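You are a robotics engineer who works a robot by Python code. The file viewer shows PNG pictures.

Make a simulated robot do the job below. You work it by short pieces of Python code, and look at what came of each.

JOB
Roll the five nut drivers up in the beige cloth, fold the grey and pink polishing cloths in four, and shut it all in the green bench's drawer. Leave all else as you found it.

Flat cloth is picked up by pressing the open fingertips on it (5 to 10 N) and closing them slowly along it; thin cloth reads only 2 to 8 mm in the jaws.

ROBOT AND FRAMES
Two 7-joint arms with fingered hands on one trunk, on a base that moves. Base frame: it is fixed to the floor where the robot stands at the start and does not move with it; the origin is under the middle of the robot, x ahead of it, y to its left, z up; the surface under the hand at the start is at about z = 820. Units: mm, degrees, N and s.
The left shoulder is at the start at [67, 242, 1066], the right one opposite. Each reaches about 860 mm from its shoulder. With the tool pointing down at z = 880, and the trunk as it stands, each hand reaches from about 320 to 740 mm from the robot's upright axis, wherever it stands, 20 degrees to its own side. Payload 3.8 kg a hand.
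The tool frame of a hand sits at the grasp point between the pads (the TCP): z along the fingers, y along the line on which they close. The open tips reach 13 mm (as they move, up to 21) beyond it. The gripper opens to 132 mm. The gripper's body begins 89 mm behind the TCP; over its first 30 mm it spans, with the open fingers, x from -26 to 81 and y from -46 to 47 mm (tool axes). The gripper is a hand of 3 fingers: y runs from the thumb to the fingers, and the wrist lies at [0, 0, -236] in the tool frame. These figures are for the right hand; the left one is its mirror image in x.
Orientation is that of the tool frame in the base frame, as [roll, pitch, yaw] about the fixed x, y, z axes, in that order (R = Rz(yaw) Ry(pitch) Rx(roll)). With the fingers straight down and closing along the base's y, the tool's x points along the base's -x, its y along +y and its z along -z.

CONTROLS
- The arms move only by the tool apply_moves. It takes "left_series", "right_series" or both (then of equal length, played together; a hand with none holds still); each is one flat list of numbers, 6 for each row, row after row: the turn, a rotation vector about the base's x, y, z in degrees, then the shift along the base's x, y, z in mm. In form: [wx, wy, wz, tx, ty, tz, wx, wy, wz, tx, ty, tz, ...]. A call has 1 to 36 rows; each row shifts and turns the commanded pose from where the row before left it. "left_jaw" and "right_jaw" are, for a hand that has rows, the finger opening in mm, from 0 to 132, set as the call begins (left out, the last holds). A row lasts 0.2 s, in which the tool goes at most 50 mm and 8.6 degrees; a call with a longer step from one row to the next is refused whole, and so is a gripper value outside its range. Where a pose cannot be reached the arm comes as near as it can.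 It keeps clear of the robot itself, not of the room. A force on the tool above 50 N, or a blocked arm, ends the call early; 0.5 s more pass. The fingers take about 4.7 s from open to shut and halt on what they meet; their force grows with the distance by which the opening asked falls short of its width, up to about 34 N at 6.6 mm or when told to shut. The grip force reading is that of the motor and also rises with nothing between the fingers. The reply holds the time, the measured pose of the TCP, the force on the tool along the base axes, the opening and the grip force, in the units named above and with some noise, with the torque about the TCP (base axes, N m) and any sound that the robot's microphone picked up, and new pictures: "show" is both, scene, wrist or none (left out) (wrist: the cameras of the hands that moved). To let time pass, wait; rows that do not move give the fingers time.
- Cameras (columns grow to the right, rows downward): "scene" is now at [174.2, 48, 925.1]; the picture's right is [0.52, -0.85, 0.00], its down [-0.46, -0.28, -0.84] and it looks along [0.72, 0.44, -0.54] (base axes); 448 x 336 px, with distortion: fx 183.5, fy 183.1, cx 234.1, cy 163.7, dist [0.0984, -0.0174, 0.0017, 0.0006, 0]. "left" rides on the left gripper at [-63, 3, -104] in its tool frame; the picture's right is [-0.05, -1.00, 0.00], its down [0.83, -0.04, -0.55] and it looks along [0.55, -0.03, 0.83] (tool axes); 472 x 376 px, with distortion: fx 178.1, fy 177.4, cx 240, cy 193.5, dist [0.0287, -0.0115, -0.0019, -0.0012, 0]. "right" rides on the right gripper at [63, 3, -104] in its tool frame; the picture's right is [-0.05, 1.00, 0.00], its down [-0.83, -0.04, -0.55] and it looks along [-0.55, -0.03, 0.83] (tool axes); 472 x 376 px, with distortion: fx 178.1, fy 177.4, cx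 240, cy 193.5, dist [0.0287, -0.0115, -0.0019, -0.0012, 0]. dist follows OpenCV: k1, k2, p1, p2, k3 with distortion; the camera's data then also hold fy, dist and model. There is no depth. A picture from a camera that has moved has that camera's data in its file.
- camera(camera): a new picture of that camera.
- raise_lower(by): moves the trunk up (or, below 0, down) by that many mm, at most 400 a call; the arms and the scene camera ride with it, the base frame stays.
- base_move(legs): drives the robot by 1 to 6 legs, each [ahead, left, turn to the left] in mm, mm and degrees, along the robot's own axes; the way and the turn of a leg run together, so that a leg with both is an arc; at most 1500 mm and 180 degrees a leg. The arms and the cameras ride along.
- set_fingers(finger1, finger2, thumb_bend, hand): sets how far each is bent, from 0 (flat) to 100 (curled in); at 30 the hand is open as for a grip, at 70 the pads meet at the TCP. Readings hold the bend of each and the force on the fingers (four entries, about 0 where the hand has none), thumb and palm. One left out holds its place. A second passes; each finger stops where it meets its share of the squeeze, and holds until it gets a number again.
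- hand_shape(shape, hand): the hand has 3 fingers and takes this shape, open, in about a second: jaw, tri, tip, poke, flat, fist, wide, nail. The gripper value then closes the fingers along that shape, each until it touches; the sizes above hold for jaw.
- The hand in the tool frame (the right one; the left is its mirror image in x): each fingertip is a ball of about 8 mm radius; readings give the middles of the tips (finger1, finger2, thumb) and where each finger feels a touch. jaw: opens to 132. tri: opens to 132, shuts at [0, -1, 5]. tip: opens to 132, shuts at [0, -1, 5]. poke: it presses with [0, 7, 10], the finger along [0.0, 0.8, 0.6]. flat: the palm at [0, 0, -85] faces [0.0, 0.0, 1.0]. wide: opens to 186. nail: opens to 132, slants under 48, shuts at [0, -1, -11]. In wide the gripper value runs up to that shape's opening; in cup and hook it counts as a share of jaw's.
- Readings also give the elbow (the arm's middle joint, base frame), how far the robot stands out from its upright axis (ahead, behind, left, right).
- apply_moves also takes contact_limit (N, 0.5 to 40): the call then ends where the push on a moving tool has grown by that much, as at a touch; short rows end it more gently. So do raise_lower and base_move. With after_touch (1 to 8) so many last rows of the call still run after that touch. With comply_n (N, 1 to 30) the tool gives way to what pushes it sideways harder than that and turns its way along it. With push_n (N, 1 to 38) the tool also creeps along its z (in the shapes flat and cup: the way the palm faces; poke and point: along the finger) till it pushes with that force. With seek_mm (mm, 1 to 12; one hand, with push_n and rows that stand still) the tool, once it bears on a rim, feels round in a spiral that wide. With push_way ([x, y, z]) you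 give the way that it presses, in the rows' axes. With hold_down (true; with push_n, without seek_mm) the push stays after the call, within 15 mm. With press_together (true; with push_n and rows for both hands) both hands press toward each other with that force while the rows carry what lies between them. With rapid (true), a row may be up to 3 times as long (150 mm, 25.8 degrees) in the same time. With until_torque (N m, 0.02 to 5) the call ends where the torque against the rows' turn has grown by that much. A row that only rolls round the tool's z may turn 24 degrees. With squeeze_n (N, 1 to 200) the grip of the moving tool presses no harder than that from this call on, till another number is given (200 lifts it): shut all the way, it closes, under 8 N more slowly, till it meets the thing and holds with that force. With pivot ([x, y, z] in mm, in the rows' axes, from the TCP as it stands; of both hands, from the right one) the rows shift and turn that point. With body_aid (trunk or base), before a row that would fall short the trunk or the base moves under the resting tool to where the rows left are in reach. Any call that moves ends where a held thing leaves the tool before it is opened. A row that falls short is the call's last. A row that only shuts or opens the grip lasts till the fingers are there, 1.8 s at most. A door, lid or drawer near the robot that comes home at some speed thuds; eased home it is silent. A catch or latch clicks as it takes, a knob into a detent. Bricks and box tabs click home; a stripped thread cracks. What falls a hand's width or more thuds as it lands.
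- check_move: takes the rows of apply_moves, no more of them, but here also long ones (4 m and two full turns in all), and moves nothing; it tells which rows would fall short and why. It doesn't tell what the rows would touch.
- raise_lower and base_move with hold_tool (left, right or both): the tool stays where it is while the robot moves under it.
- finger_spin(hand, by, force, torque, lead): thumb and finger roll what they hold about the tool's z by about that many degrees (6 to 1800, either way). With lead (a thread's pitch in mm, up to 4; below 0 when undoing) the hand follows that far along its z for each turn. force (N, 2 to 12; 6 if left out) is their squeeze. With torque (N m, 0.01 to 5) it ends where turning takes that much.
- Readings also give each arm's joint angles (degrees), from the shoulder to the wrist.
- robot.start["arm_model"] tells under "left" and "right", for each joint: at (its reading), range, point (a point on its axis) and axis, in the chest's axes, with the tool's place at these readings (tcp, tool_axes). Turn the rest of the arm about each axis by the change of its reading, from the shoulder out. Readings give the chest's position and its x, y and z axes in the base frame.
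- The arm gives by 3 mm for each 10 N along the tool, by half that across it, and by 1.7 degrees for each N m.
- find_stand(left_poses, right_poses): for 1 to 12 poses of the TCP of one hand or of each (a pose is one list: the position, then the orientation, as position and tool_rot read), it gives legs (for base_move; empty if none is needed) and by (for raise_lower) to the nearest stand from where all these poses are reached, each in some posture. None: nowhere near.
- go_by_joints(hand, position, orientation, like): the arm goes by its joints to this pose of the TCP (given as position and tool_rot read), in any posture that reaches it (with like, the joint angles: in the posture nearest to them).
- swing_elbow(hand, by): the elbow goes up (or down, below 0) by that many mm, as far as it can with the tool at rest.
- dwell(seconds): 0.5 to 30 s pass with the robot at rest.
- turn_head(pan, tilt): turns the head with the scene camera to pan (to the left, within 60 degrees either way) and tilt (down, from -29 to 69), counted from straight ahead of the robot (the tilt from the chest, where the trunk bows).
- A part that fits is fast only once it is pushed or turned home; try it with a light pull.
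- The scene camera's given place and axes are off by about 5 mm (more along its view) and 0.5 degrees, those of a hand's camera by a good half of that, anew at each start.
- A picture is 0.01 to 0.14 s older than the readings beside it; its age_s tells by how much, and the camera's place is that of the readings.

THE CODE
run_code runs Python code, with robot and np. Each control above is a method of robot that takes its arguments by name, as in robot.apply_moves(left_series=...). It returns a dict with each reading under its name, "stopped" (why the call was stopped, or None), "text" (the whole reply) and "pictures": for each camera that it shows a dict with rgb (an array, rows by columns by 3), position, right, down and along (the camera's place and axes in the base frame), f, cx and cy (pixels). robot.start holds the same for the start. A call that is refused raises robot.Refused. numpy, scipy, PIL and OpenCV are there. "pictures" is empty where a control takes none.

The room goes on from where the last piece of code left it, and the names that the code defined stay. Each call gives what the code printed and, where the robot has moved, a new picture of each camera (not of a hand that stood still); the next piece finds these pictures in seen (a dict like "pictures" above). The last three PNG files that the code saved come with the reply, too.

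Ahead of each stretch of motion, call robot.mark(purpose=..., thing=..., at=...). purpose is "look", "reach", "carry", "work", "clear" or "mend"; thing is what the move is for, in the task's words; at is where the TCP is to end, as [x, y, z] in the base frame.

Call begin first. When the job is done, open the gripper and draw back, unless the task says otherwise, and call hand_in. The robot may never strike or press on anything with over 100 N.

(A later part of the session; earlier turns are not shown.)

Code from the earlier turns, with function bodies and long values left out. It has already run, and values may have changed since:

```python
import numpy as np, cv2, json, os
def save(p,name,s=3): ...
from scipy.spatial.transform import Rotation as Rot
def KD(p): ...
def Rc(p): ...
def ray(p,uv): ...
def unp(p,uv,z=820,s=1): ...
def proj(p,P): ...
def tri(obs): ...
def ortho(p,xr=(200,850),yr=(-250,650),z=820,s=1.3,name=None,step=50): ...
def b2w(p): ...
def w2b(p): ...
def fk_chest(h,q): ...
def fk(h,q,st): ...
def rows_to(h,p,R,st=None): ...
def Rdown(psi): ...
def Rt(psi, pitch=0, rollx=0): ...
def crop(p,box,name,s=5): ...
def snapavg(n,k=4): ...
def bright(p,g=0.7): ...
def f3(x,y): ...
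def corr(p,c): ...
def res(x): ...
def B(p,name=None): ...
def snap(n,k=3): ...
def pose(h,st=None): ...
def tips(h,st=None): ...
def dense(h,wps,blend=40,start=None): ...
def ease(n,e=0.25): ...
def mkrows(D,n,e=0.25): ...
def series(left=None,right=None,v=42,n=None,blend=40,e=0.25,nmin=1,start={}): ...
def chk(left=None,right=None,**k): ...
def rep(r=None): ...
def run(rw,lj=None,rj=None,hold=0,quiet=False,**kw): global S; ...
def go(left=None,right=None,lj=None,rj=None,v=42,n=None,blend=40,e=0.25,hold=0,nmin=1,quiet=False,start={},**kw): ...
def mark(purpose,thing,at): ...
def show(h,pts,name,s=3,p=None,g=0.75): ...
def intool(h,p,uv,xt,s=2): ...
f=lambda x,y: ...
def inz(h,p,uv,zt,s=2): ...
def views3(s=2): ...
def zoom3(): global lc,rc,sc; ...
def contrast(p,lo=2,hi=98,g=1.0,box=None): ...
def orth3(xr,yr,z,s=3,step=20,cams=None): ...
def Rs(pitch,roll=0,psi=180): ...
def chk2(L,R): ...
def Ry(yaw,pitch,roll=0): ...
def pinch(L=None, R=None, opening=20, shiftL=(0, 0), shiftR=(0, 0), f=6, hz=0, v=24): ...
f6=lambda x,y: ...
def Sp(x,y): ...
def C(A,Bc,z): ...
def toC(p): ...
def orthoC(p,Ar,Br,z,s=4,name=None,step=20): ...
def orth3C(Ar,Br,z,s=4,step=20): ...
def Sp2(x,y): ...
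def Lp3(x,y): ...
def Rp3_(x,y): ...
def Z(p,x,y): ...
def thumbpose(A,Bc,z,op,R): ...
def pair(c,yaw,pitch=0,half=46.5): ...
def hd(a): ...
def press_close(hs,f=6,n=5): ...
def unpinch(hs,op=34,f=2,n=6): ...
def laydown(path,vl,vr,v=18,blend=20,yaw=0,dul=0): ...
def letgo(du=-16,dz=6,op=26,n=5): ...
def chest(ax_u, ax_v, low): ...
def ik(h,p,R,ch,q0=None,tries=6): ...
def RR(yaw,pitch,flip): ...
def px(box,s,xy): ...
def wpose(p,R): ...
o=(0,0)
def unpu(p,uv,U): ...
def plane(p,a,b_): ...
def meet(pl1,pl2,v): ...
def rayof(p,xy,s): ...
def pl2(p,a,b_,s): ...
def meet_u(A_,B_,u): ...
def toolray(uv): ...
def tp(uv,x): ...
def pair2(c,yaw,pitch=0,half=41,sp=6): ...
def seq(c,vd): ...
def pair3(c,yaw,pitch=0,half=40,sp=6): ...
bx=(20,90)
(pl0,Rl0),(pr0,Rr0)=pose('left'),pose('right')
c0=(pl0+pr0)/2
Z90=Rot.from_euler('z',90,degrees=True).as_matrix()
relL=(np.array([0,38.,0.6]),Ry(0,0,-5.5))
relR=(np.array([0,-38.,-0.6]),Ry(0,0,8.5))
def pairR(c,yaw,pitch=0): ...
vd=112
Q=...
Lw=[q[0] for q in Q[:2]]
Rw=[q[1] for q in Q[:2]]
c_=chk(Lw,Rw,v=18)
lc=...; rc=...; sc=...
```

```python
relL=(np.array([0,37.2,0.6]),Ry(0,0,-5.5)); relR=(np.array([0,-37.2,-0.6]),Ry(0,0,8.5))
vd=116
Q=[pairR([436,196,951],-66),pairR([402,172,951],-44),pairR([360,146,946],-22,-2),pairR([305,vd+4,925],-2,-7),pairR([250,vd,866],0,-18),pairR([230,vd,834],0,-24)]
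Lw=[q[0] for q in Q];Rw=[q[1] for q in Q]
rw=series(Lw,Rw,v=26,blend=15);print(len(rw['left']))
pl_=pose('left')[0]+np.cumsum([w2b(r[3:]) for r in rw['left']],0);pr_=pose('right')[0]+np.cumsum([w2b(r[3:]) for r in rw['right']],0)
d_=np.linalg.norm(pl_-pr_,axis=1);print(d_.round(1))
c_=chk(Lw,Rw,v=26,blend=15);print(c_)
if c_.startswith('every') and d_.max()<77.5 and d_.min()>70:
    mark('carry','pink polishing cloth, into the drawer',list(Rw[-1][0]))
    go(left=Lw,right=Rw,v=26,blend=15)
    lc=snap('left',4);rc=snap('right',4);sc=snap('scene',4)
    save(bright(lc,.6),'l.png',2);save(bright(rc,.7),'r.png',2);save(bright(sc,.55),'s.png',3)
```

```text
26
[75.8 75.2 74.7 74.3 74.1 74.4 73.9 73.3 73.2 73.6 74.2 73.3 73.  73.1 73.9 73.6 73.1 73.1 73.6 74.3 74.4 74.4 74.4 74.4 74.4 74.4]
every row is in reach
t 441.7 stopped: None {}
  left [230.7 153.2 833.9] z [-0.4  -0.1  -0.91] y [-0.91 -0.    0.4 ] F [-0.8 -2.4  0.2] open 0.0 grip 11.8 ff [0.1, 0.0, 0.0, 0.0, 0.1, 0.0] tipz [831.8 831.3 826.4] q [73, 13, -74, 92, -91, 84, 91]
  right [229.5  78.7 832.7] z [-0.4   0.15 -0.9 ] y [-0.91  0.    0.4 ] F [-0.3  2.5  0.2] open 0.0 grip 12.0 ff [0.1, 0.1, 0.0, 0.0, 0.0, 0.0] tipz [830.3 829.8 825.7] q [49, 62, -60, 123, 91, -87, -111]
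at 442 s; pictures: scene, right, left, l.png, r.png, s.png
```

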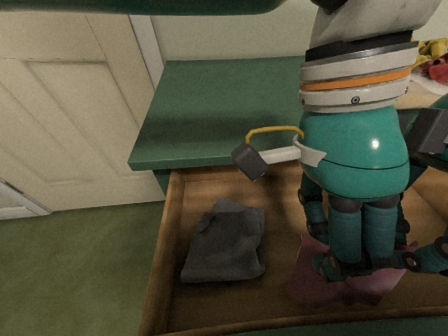

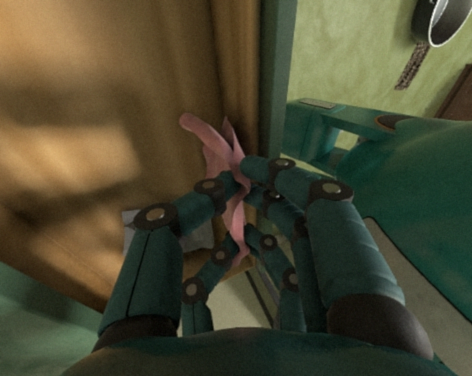

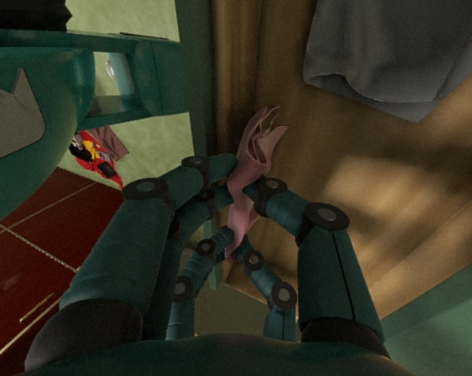

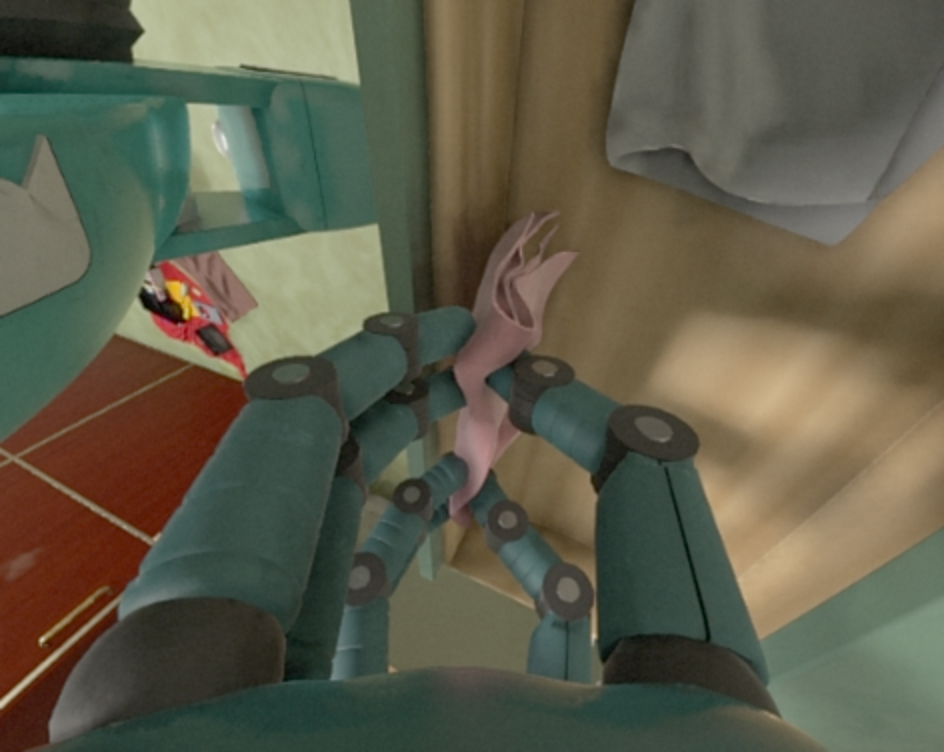

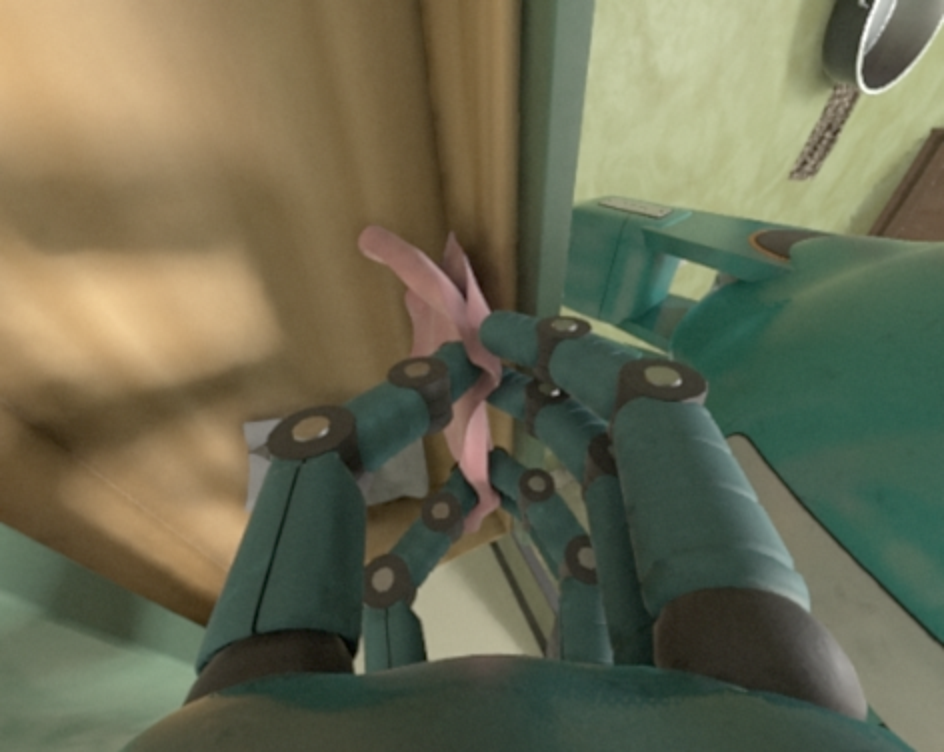

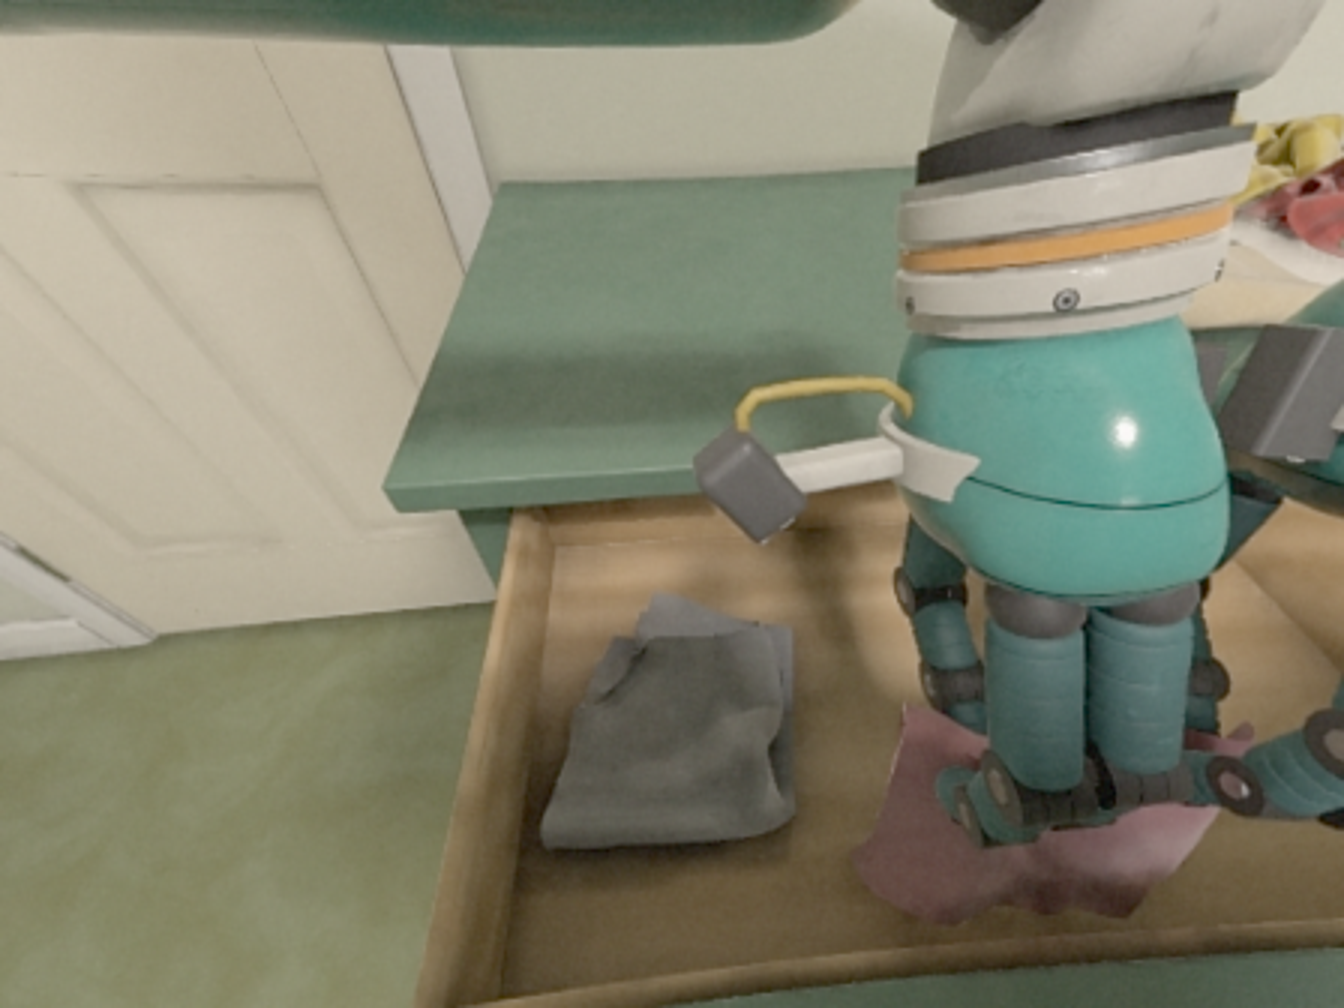

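```python
for z in (708,716,724):
    print(z,[unp(rc,px(o,2,xy),z)[0].round(0).tolist() for xy in ((370,238),(451,234))],[unp(lc,px(o,2,xy),z)[0].round(0).tolist() for xy in ((558,213),(578,252))],[unp(sc,px(o,3,xy),z)[0].round(0).tolist() for xy in ((1130,917),(945,922),(858,862))])
```

```text
708 [[242.0, 70.0, 708.0], [195.0, 76.0, 708.0]] [[222.0, 179.0, 708.0], [238.0, 161.0, 708.0]] [[198.0, 60.0, 708.0], [201.0, 143.0, 708.0], [225.0, 175.0, 708.0]]
716 [[243.0, 67.0, 716.0], [198.0, 73.0, 716.0]] [[224.0, 181.0, 716.0], [239.0, 164.0, 716.0]] [[198.0, 64.0, 716.0], [200.0, 146.0, 716.0], [224.0, 177.0, 716.0]]
724 [[244.0, 65.0, 724.0], [200.0, 71.0, 724.0]] [[226.0, 183.0, 724.0], [240.0, 166.0, 724.0]] [[197.0, 69.0, 724.0], [200.0, 148.0, 724.0], [223.0, 179.0, 724.0]]
at 442 s; pictures: none, as the robot has not moved
```

```python
Q=[pairR([217,vd,818],0,-28),pairR([252,vd,803],0,-26),pairR([286,vd,763],0,-17),pairR([317,vd,721],0,-9)]
Lw=[q[0] for q in Q];Rw=[q[1] for q in Q]
c_=chk(Lw,Rw,v=14,blend=8);print(c_,len(series(Lw,Rw,v=14,blend=8)['left']))
if c_.startswith('every'):
    mark('work','pink polishing cloth, second fold: lay it in the drawer',list(Rw[-1][0]))
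    go(left=Lw,right=Rw,v=14,blend=8)
    lc=snap('left',4);rc=snap('right',4);sc=snap('scene',4)
    save(contrast(lc,g=.6),'l.png',2);save(contrast(rc,g=.7),'r.png',2);save(bright(sc,.55),'s.png',3)
```

```text
every row is in reach 15
t 445.7 stopped: None {}
  left [318.  153.1 721.8] z [-0.16 -0.1  -0.98] y [-0.99  0.    0.16] F [-0.2 -2.8  0.2] open 0.0 grip 12.1 ff [0.0, 0.1, 0.1, 0.1, 0.1, 0.0] tipz [716.5 717.8 716.5] q [70, 9, -82, 74, -106, 72, 80]
  right [317.   79.2 720.8] z [-0.16  0.15 -0.98] y [-0.99 -0.    0.16] F [-0.2  2.7  0.6] open 0.0 grip 11.9 ff [0.0, 0.0, 0.0, 0.0, 0.1, 0.1] tipz [715.6 716.4 715.8] q [46, 53, -65, 106, 70, -74, -122]
at 446 s; pictures: scene, right, left, l.png, r.png, s.png
```

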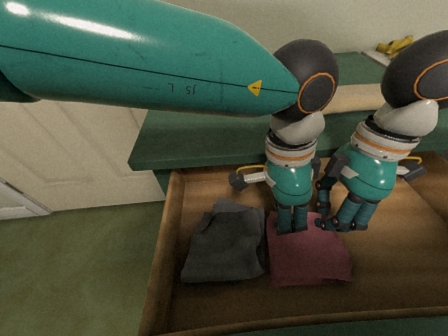

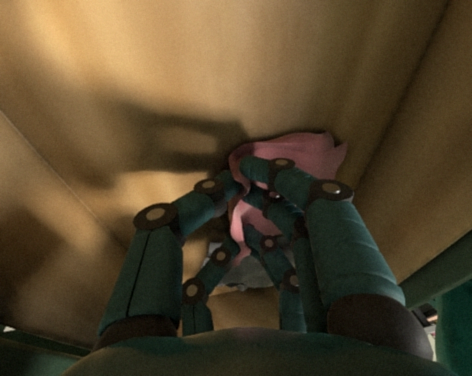

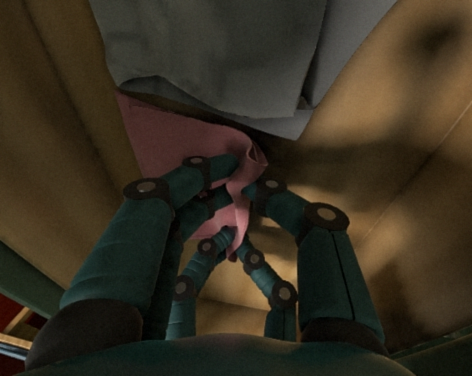

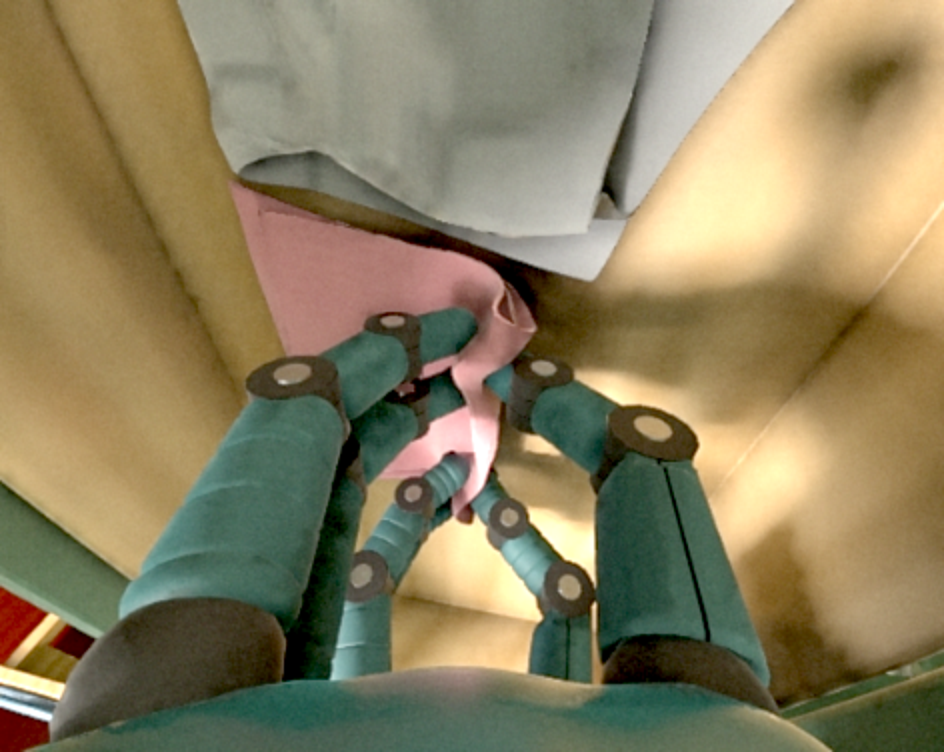

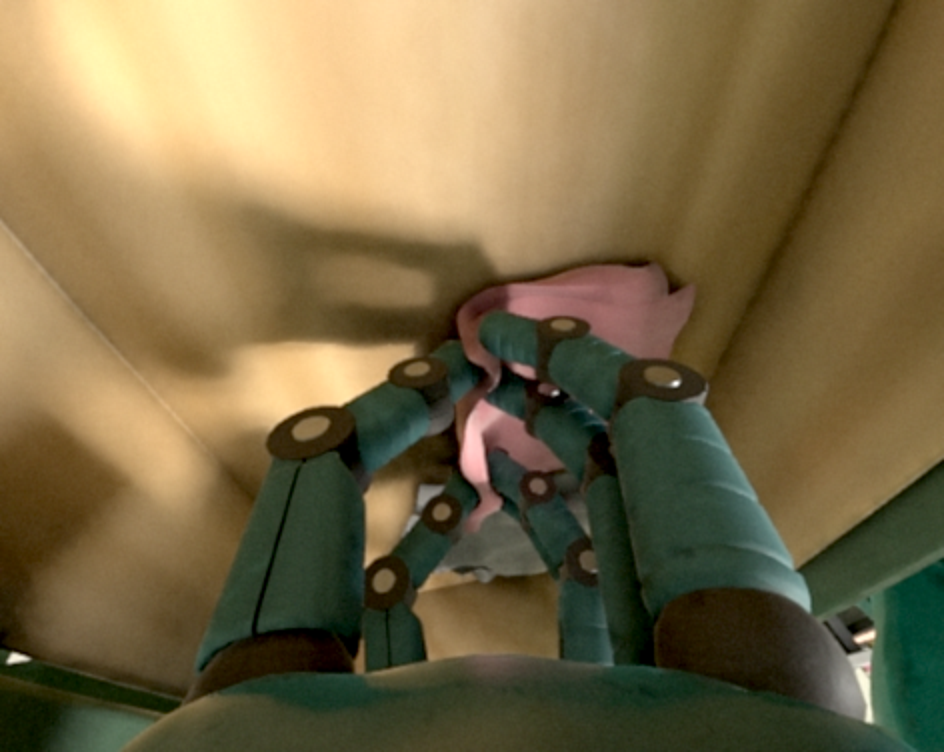

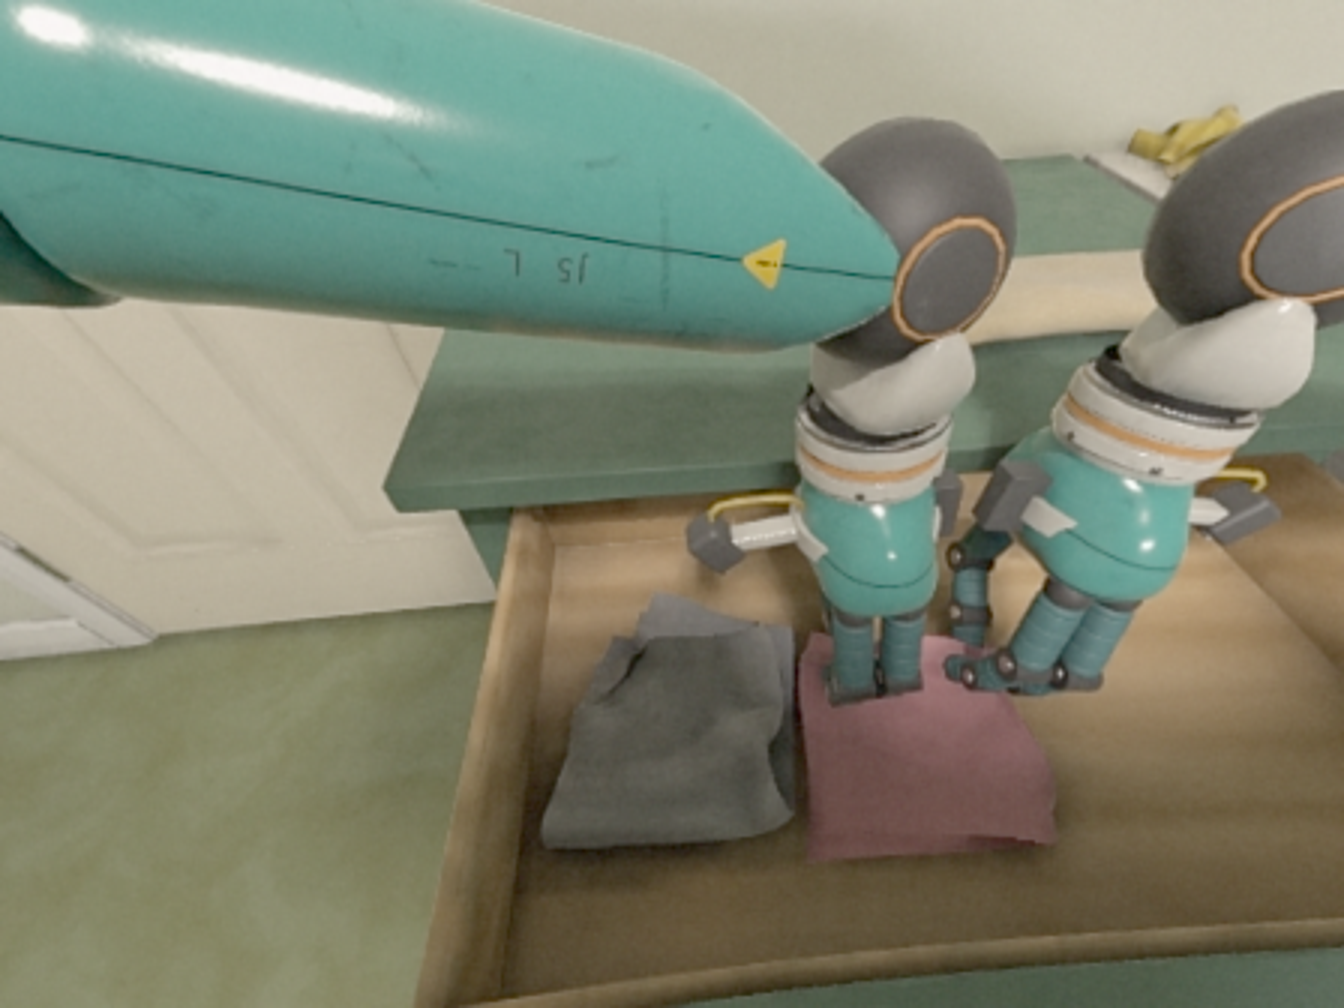

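```python
q=pairR([337,vd,727],0,8)
rw=series([q[0]],[q[1]],n=6,e=0.05)
mark('clear','pink polishing cloth, let the fold go',list(q[1][0]))
run(rw,lj=24,rj=24)
lc=snap('left',4);rc=snap('right',4);sc=snap('scene',4)
save(contrast(lc,g=.6),'l.png',2);save(contrast(rc,g=.7),'r.png',2);crop(bright(sc,.55),(160,150,400,310),'s.png',5)
```

```text
t 447.2 stopped: None {}
  left [337.  153.9 728.2] z [ 0.14 -0.1  -0.99] y [-0.99  0.   -0.14] F [ 0.  -0.3 -0.2] open 23.7 grip 0.1 ff [0.0, 0.0, 0.1, 0.0, 0.1, 0.1] tipz [718.6 720.3 727.2] q [72, 10, -88, 86, -124, 71, 96]
  right [337.5  77.9 726.8] z [ 0.14  0.15 -0.98] y [-0.99  0.   -0.14] F [-0.4  0.4 -0.3] open 25.4 grip 0.1 ff [0.0, 0.0, 0.0, 0.0, 0.0, 0.0] tipz [717.6 721.3 726.1] q [41, 57, -65, 116, 50, -67, -112]
at 447 s; pictures: scene, right, left, l.png, r.png, s.png
```

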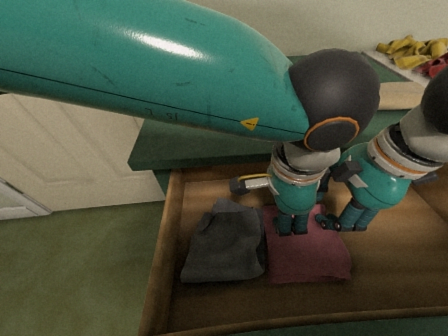

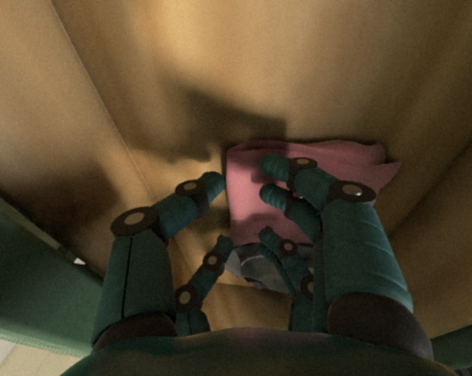

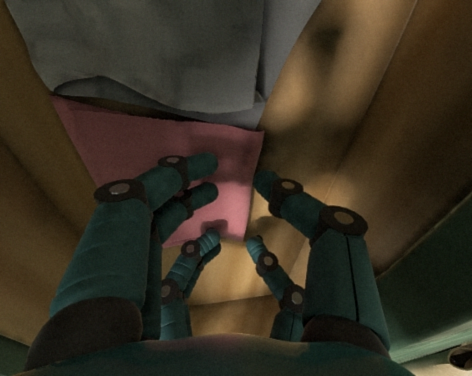

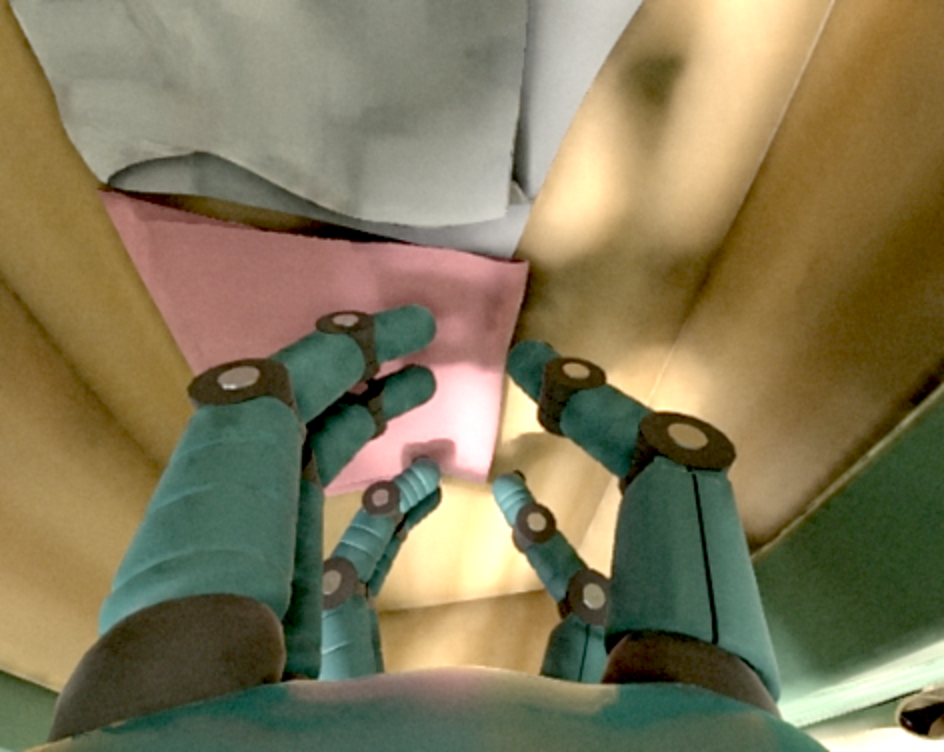

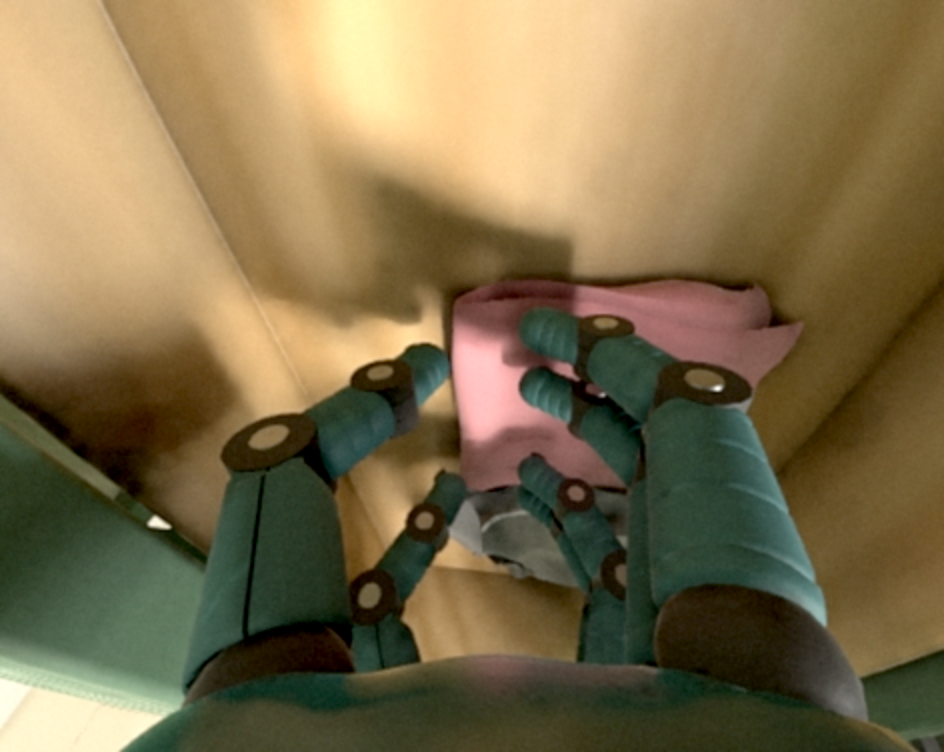

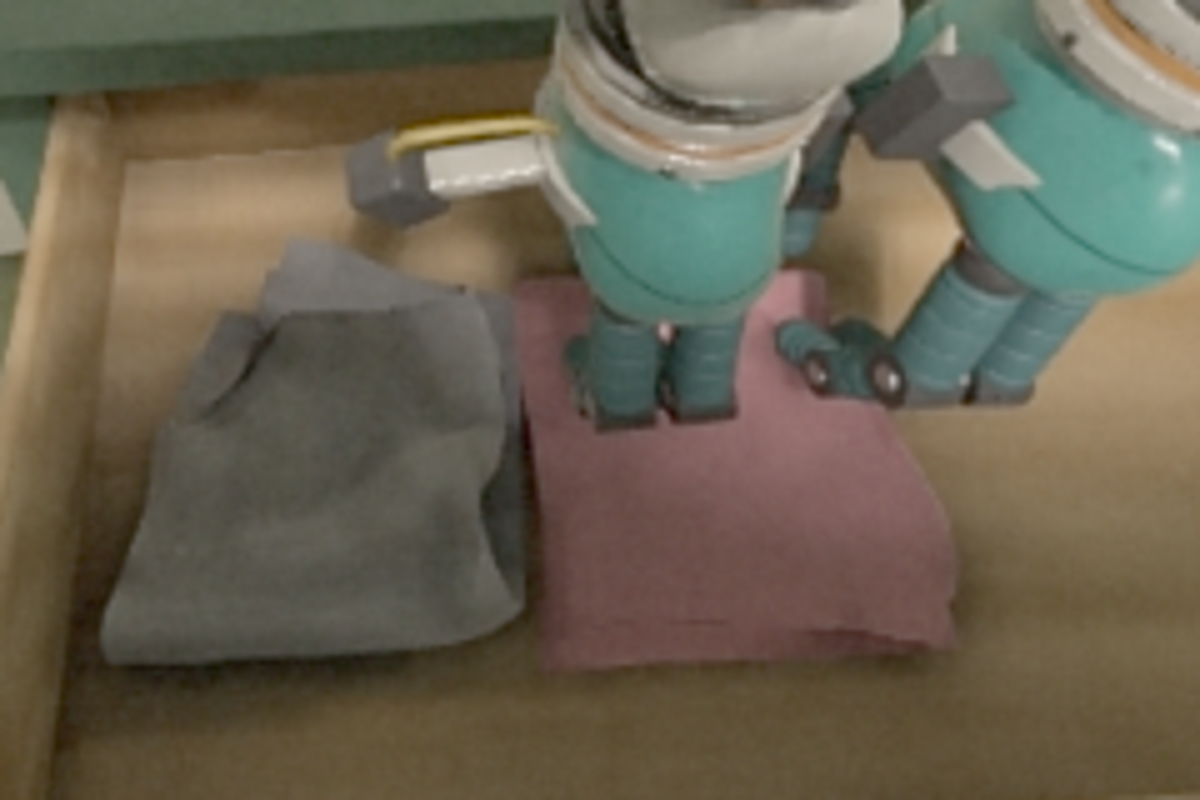

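```python
Lw=[([326,160,770],Ry(0,6,-5)),([322,240,800],Ry(0,5,0)),([322,296,800],Ry(0,5,0))]
Rw=[([326,80,765],Ry(0,6,8)),([318,110,800],Ry(0,5,8)),([315,150,800],Ry(0,5,12))]
c_=chk(Lw,Rw,v=30,blend=25);print(c_)
if c_.startswith('every'):
    mark('mend','grey polishing cloth, reach for its top corner to refold it',[335,298,722])
    go(left=Lw,right=Rw,lj=30,rj=30,v=30,blend=25)
    lc=snap('left',6);rc=snap('right',6);sc=snap('scene',4)
    crop(contrast(lc,g=.6),(130,90,370,300),'l.png',5);crop(contrast(rc,g=.6),(130,130,370,340),'r.png',5);save(bright(sc,.55),'s.png',3)
```

```text
every row is in reach
t 449.3 stopped: None {}
  left [321.2 296.8 799.6] z [ 0.09  0.   -1.  ] y [-1.   -0.   -0.09] F [-0.1 -0.5  0.6] open 29.2 grip 0.0 ff [0.0, 0.0, 0.0, 0.1, 0.0, 0.1] tipz [792.7 791.9 797.6] q [74, 34, -85, 114, -117, 81, 97]
  right [314.8 149.6 799.2] z [ 0.09  0.21 -0.97] y [-1.    0.   -0.09] F [-0.3  0.3 -0.1] open 30.9 grip 0.0 ff [0.0, 0.1, 0.0, 0.0, 0.1, 0.1] tipz [790.1 794.8 797.4] q [48, 52, -62, 125, 57, -78, -102]
at 449 s; pictures: scene, right, left, l.png, r.png, s.png
```

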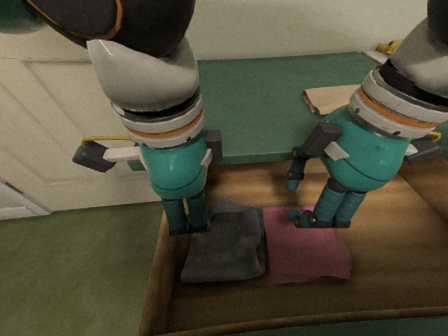

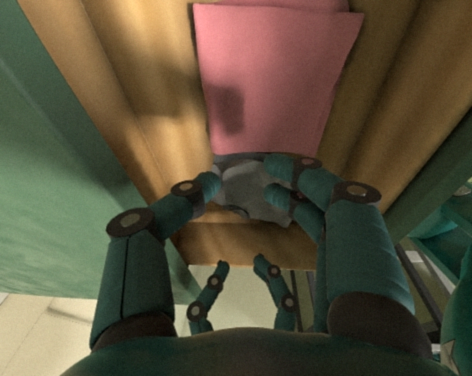

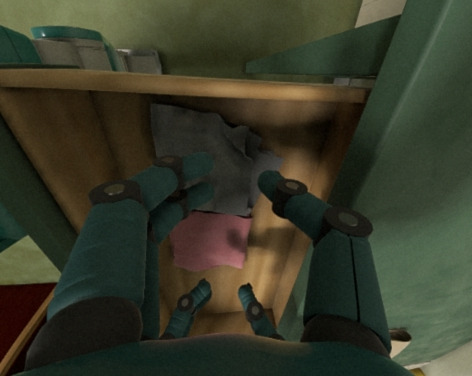

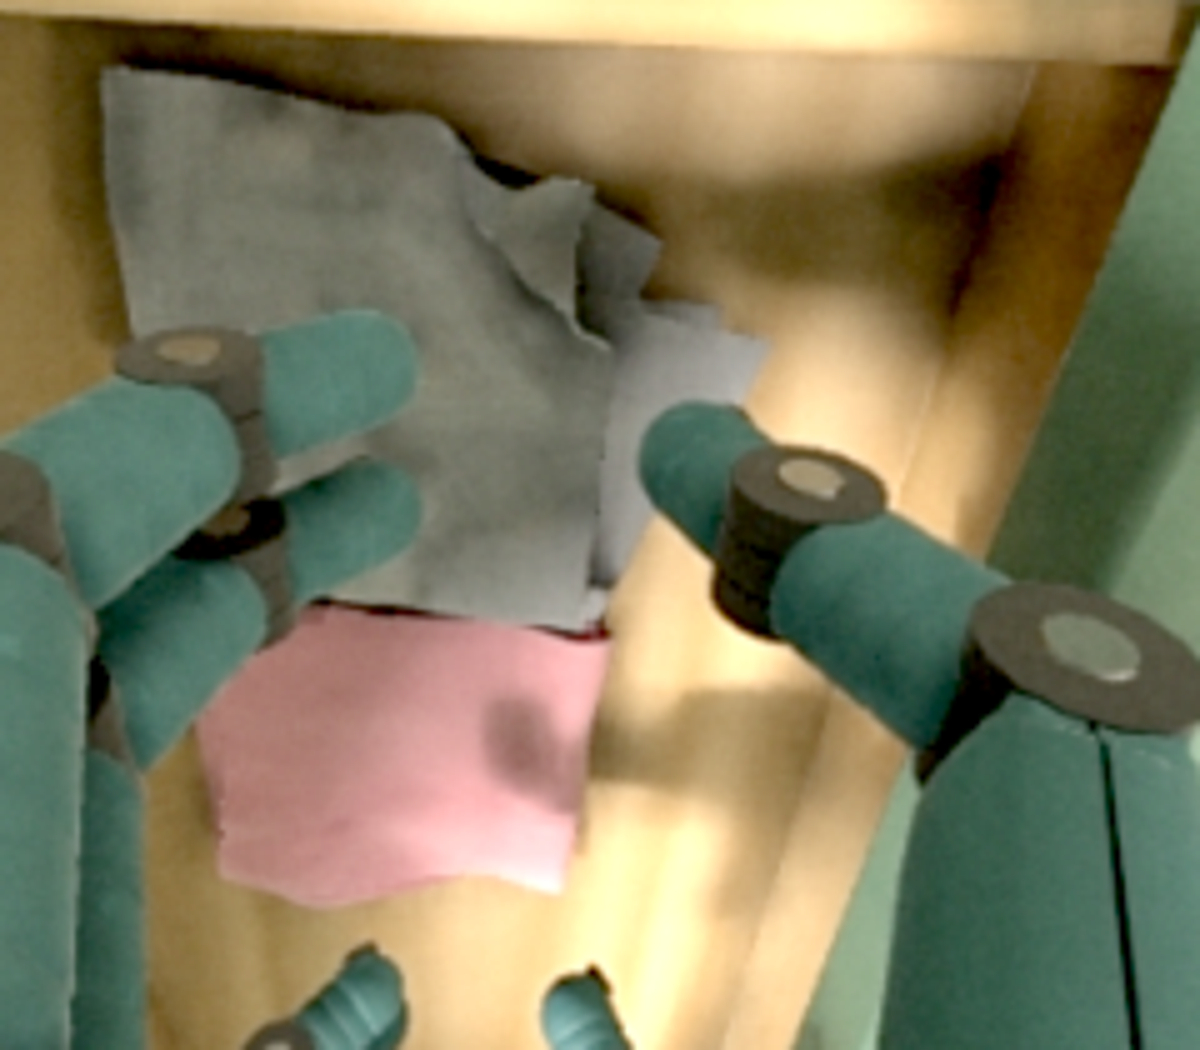

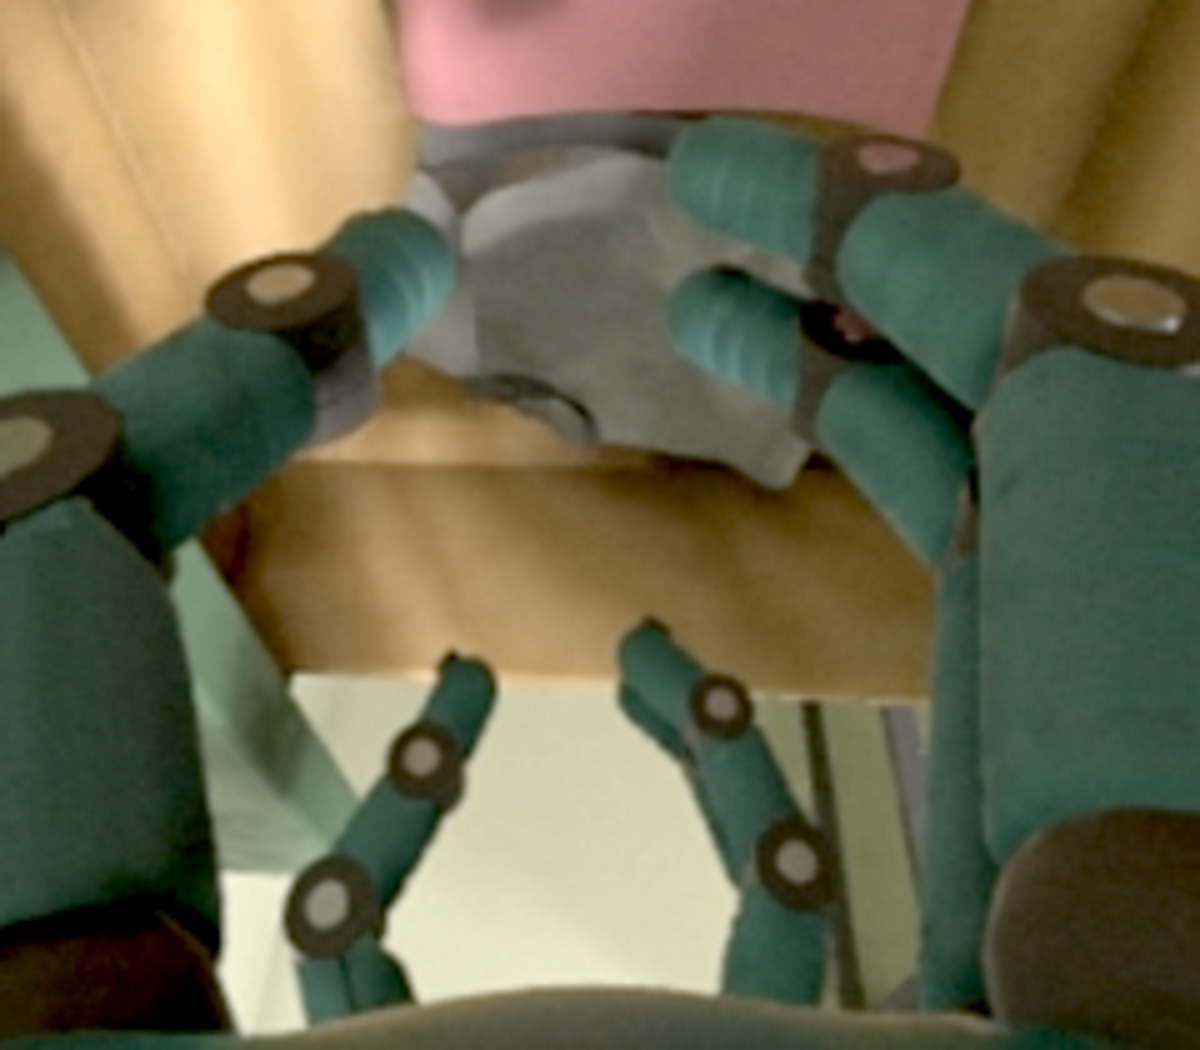

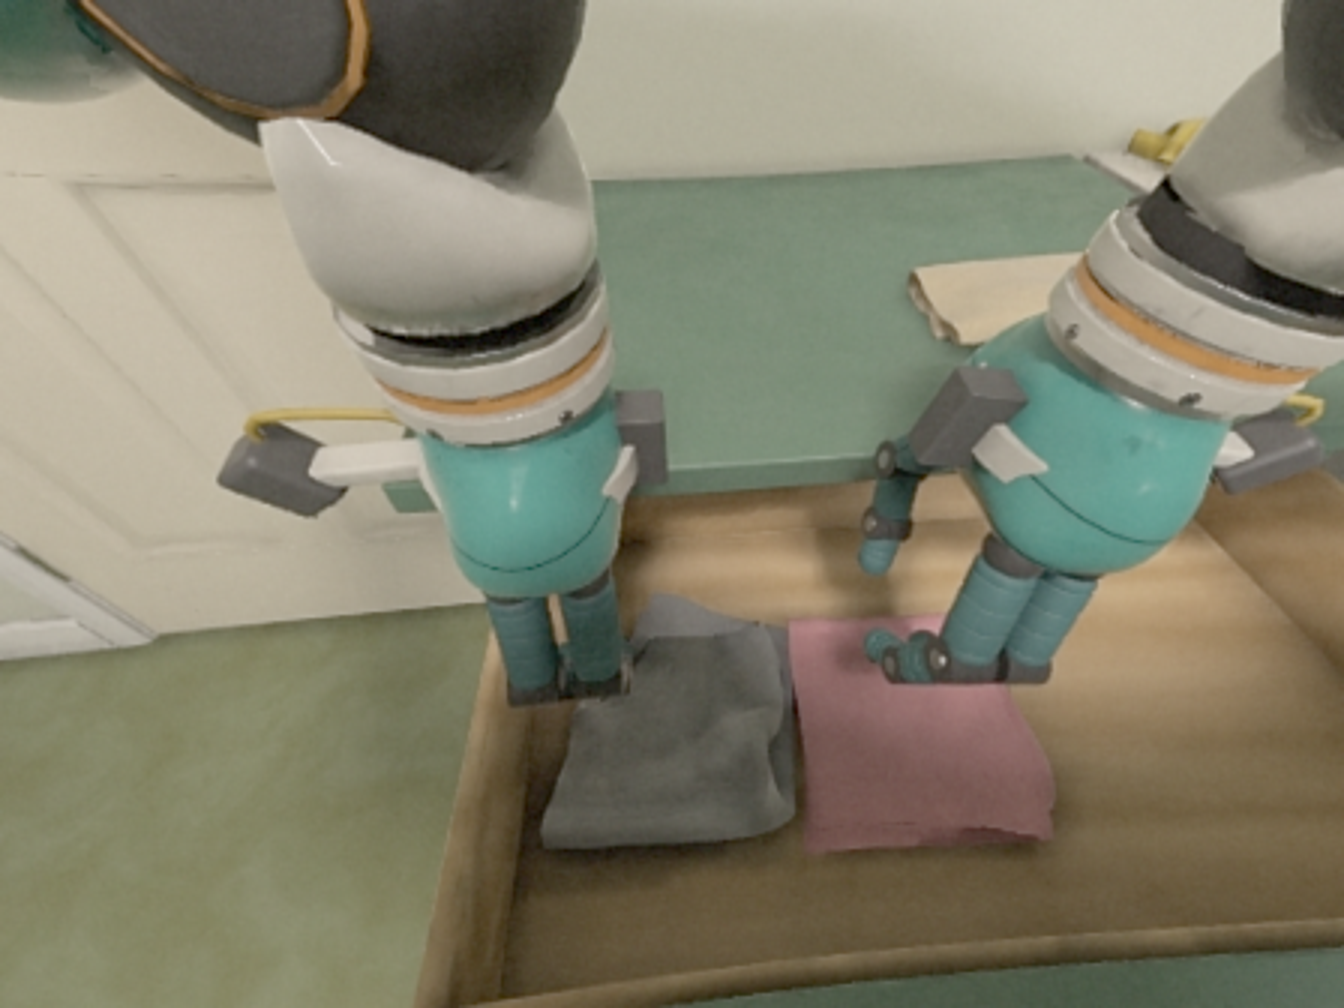

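```python
crop(contrast(lc,g=.6),(195,100,295,175),'l.png',12);crop(contrast(rc,g=.6),(200,180,300,240),'r.png',12)
ortho(contrast(lc,g=.6),(290,400),(250,345),z=705,s=9,name='o_l.png',step=10)
print(lc['position'],rc['position'])
```

```text
[310.04 361.02 901.09] [304.53  66.08 888.86]
at 449 s; pictures: l.png, r.png, o_l.png
```

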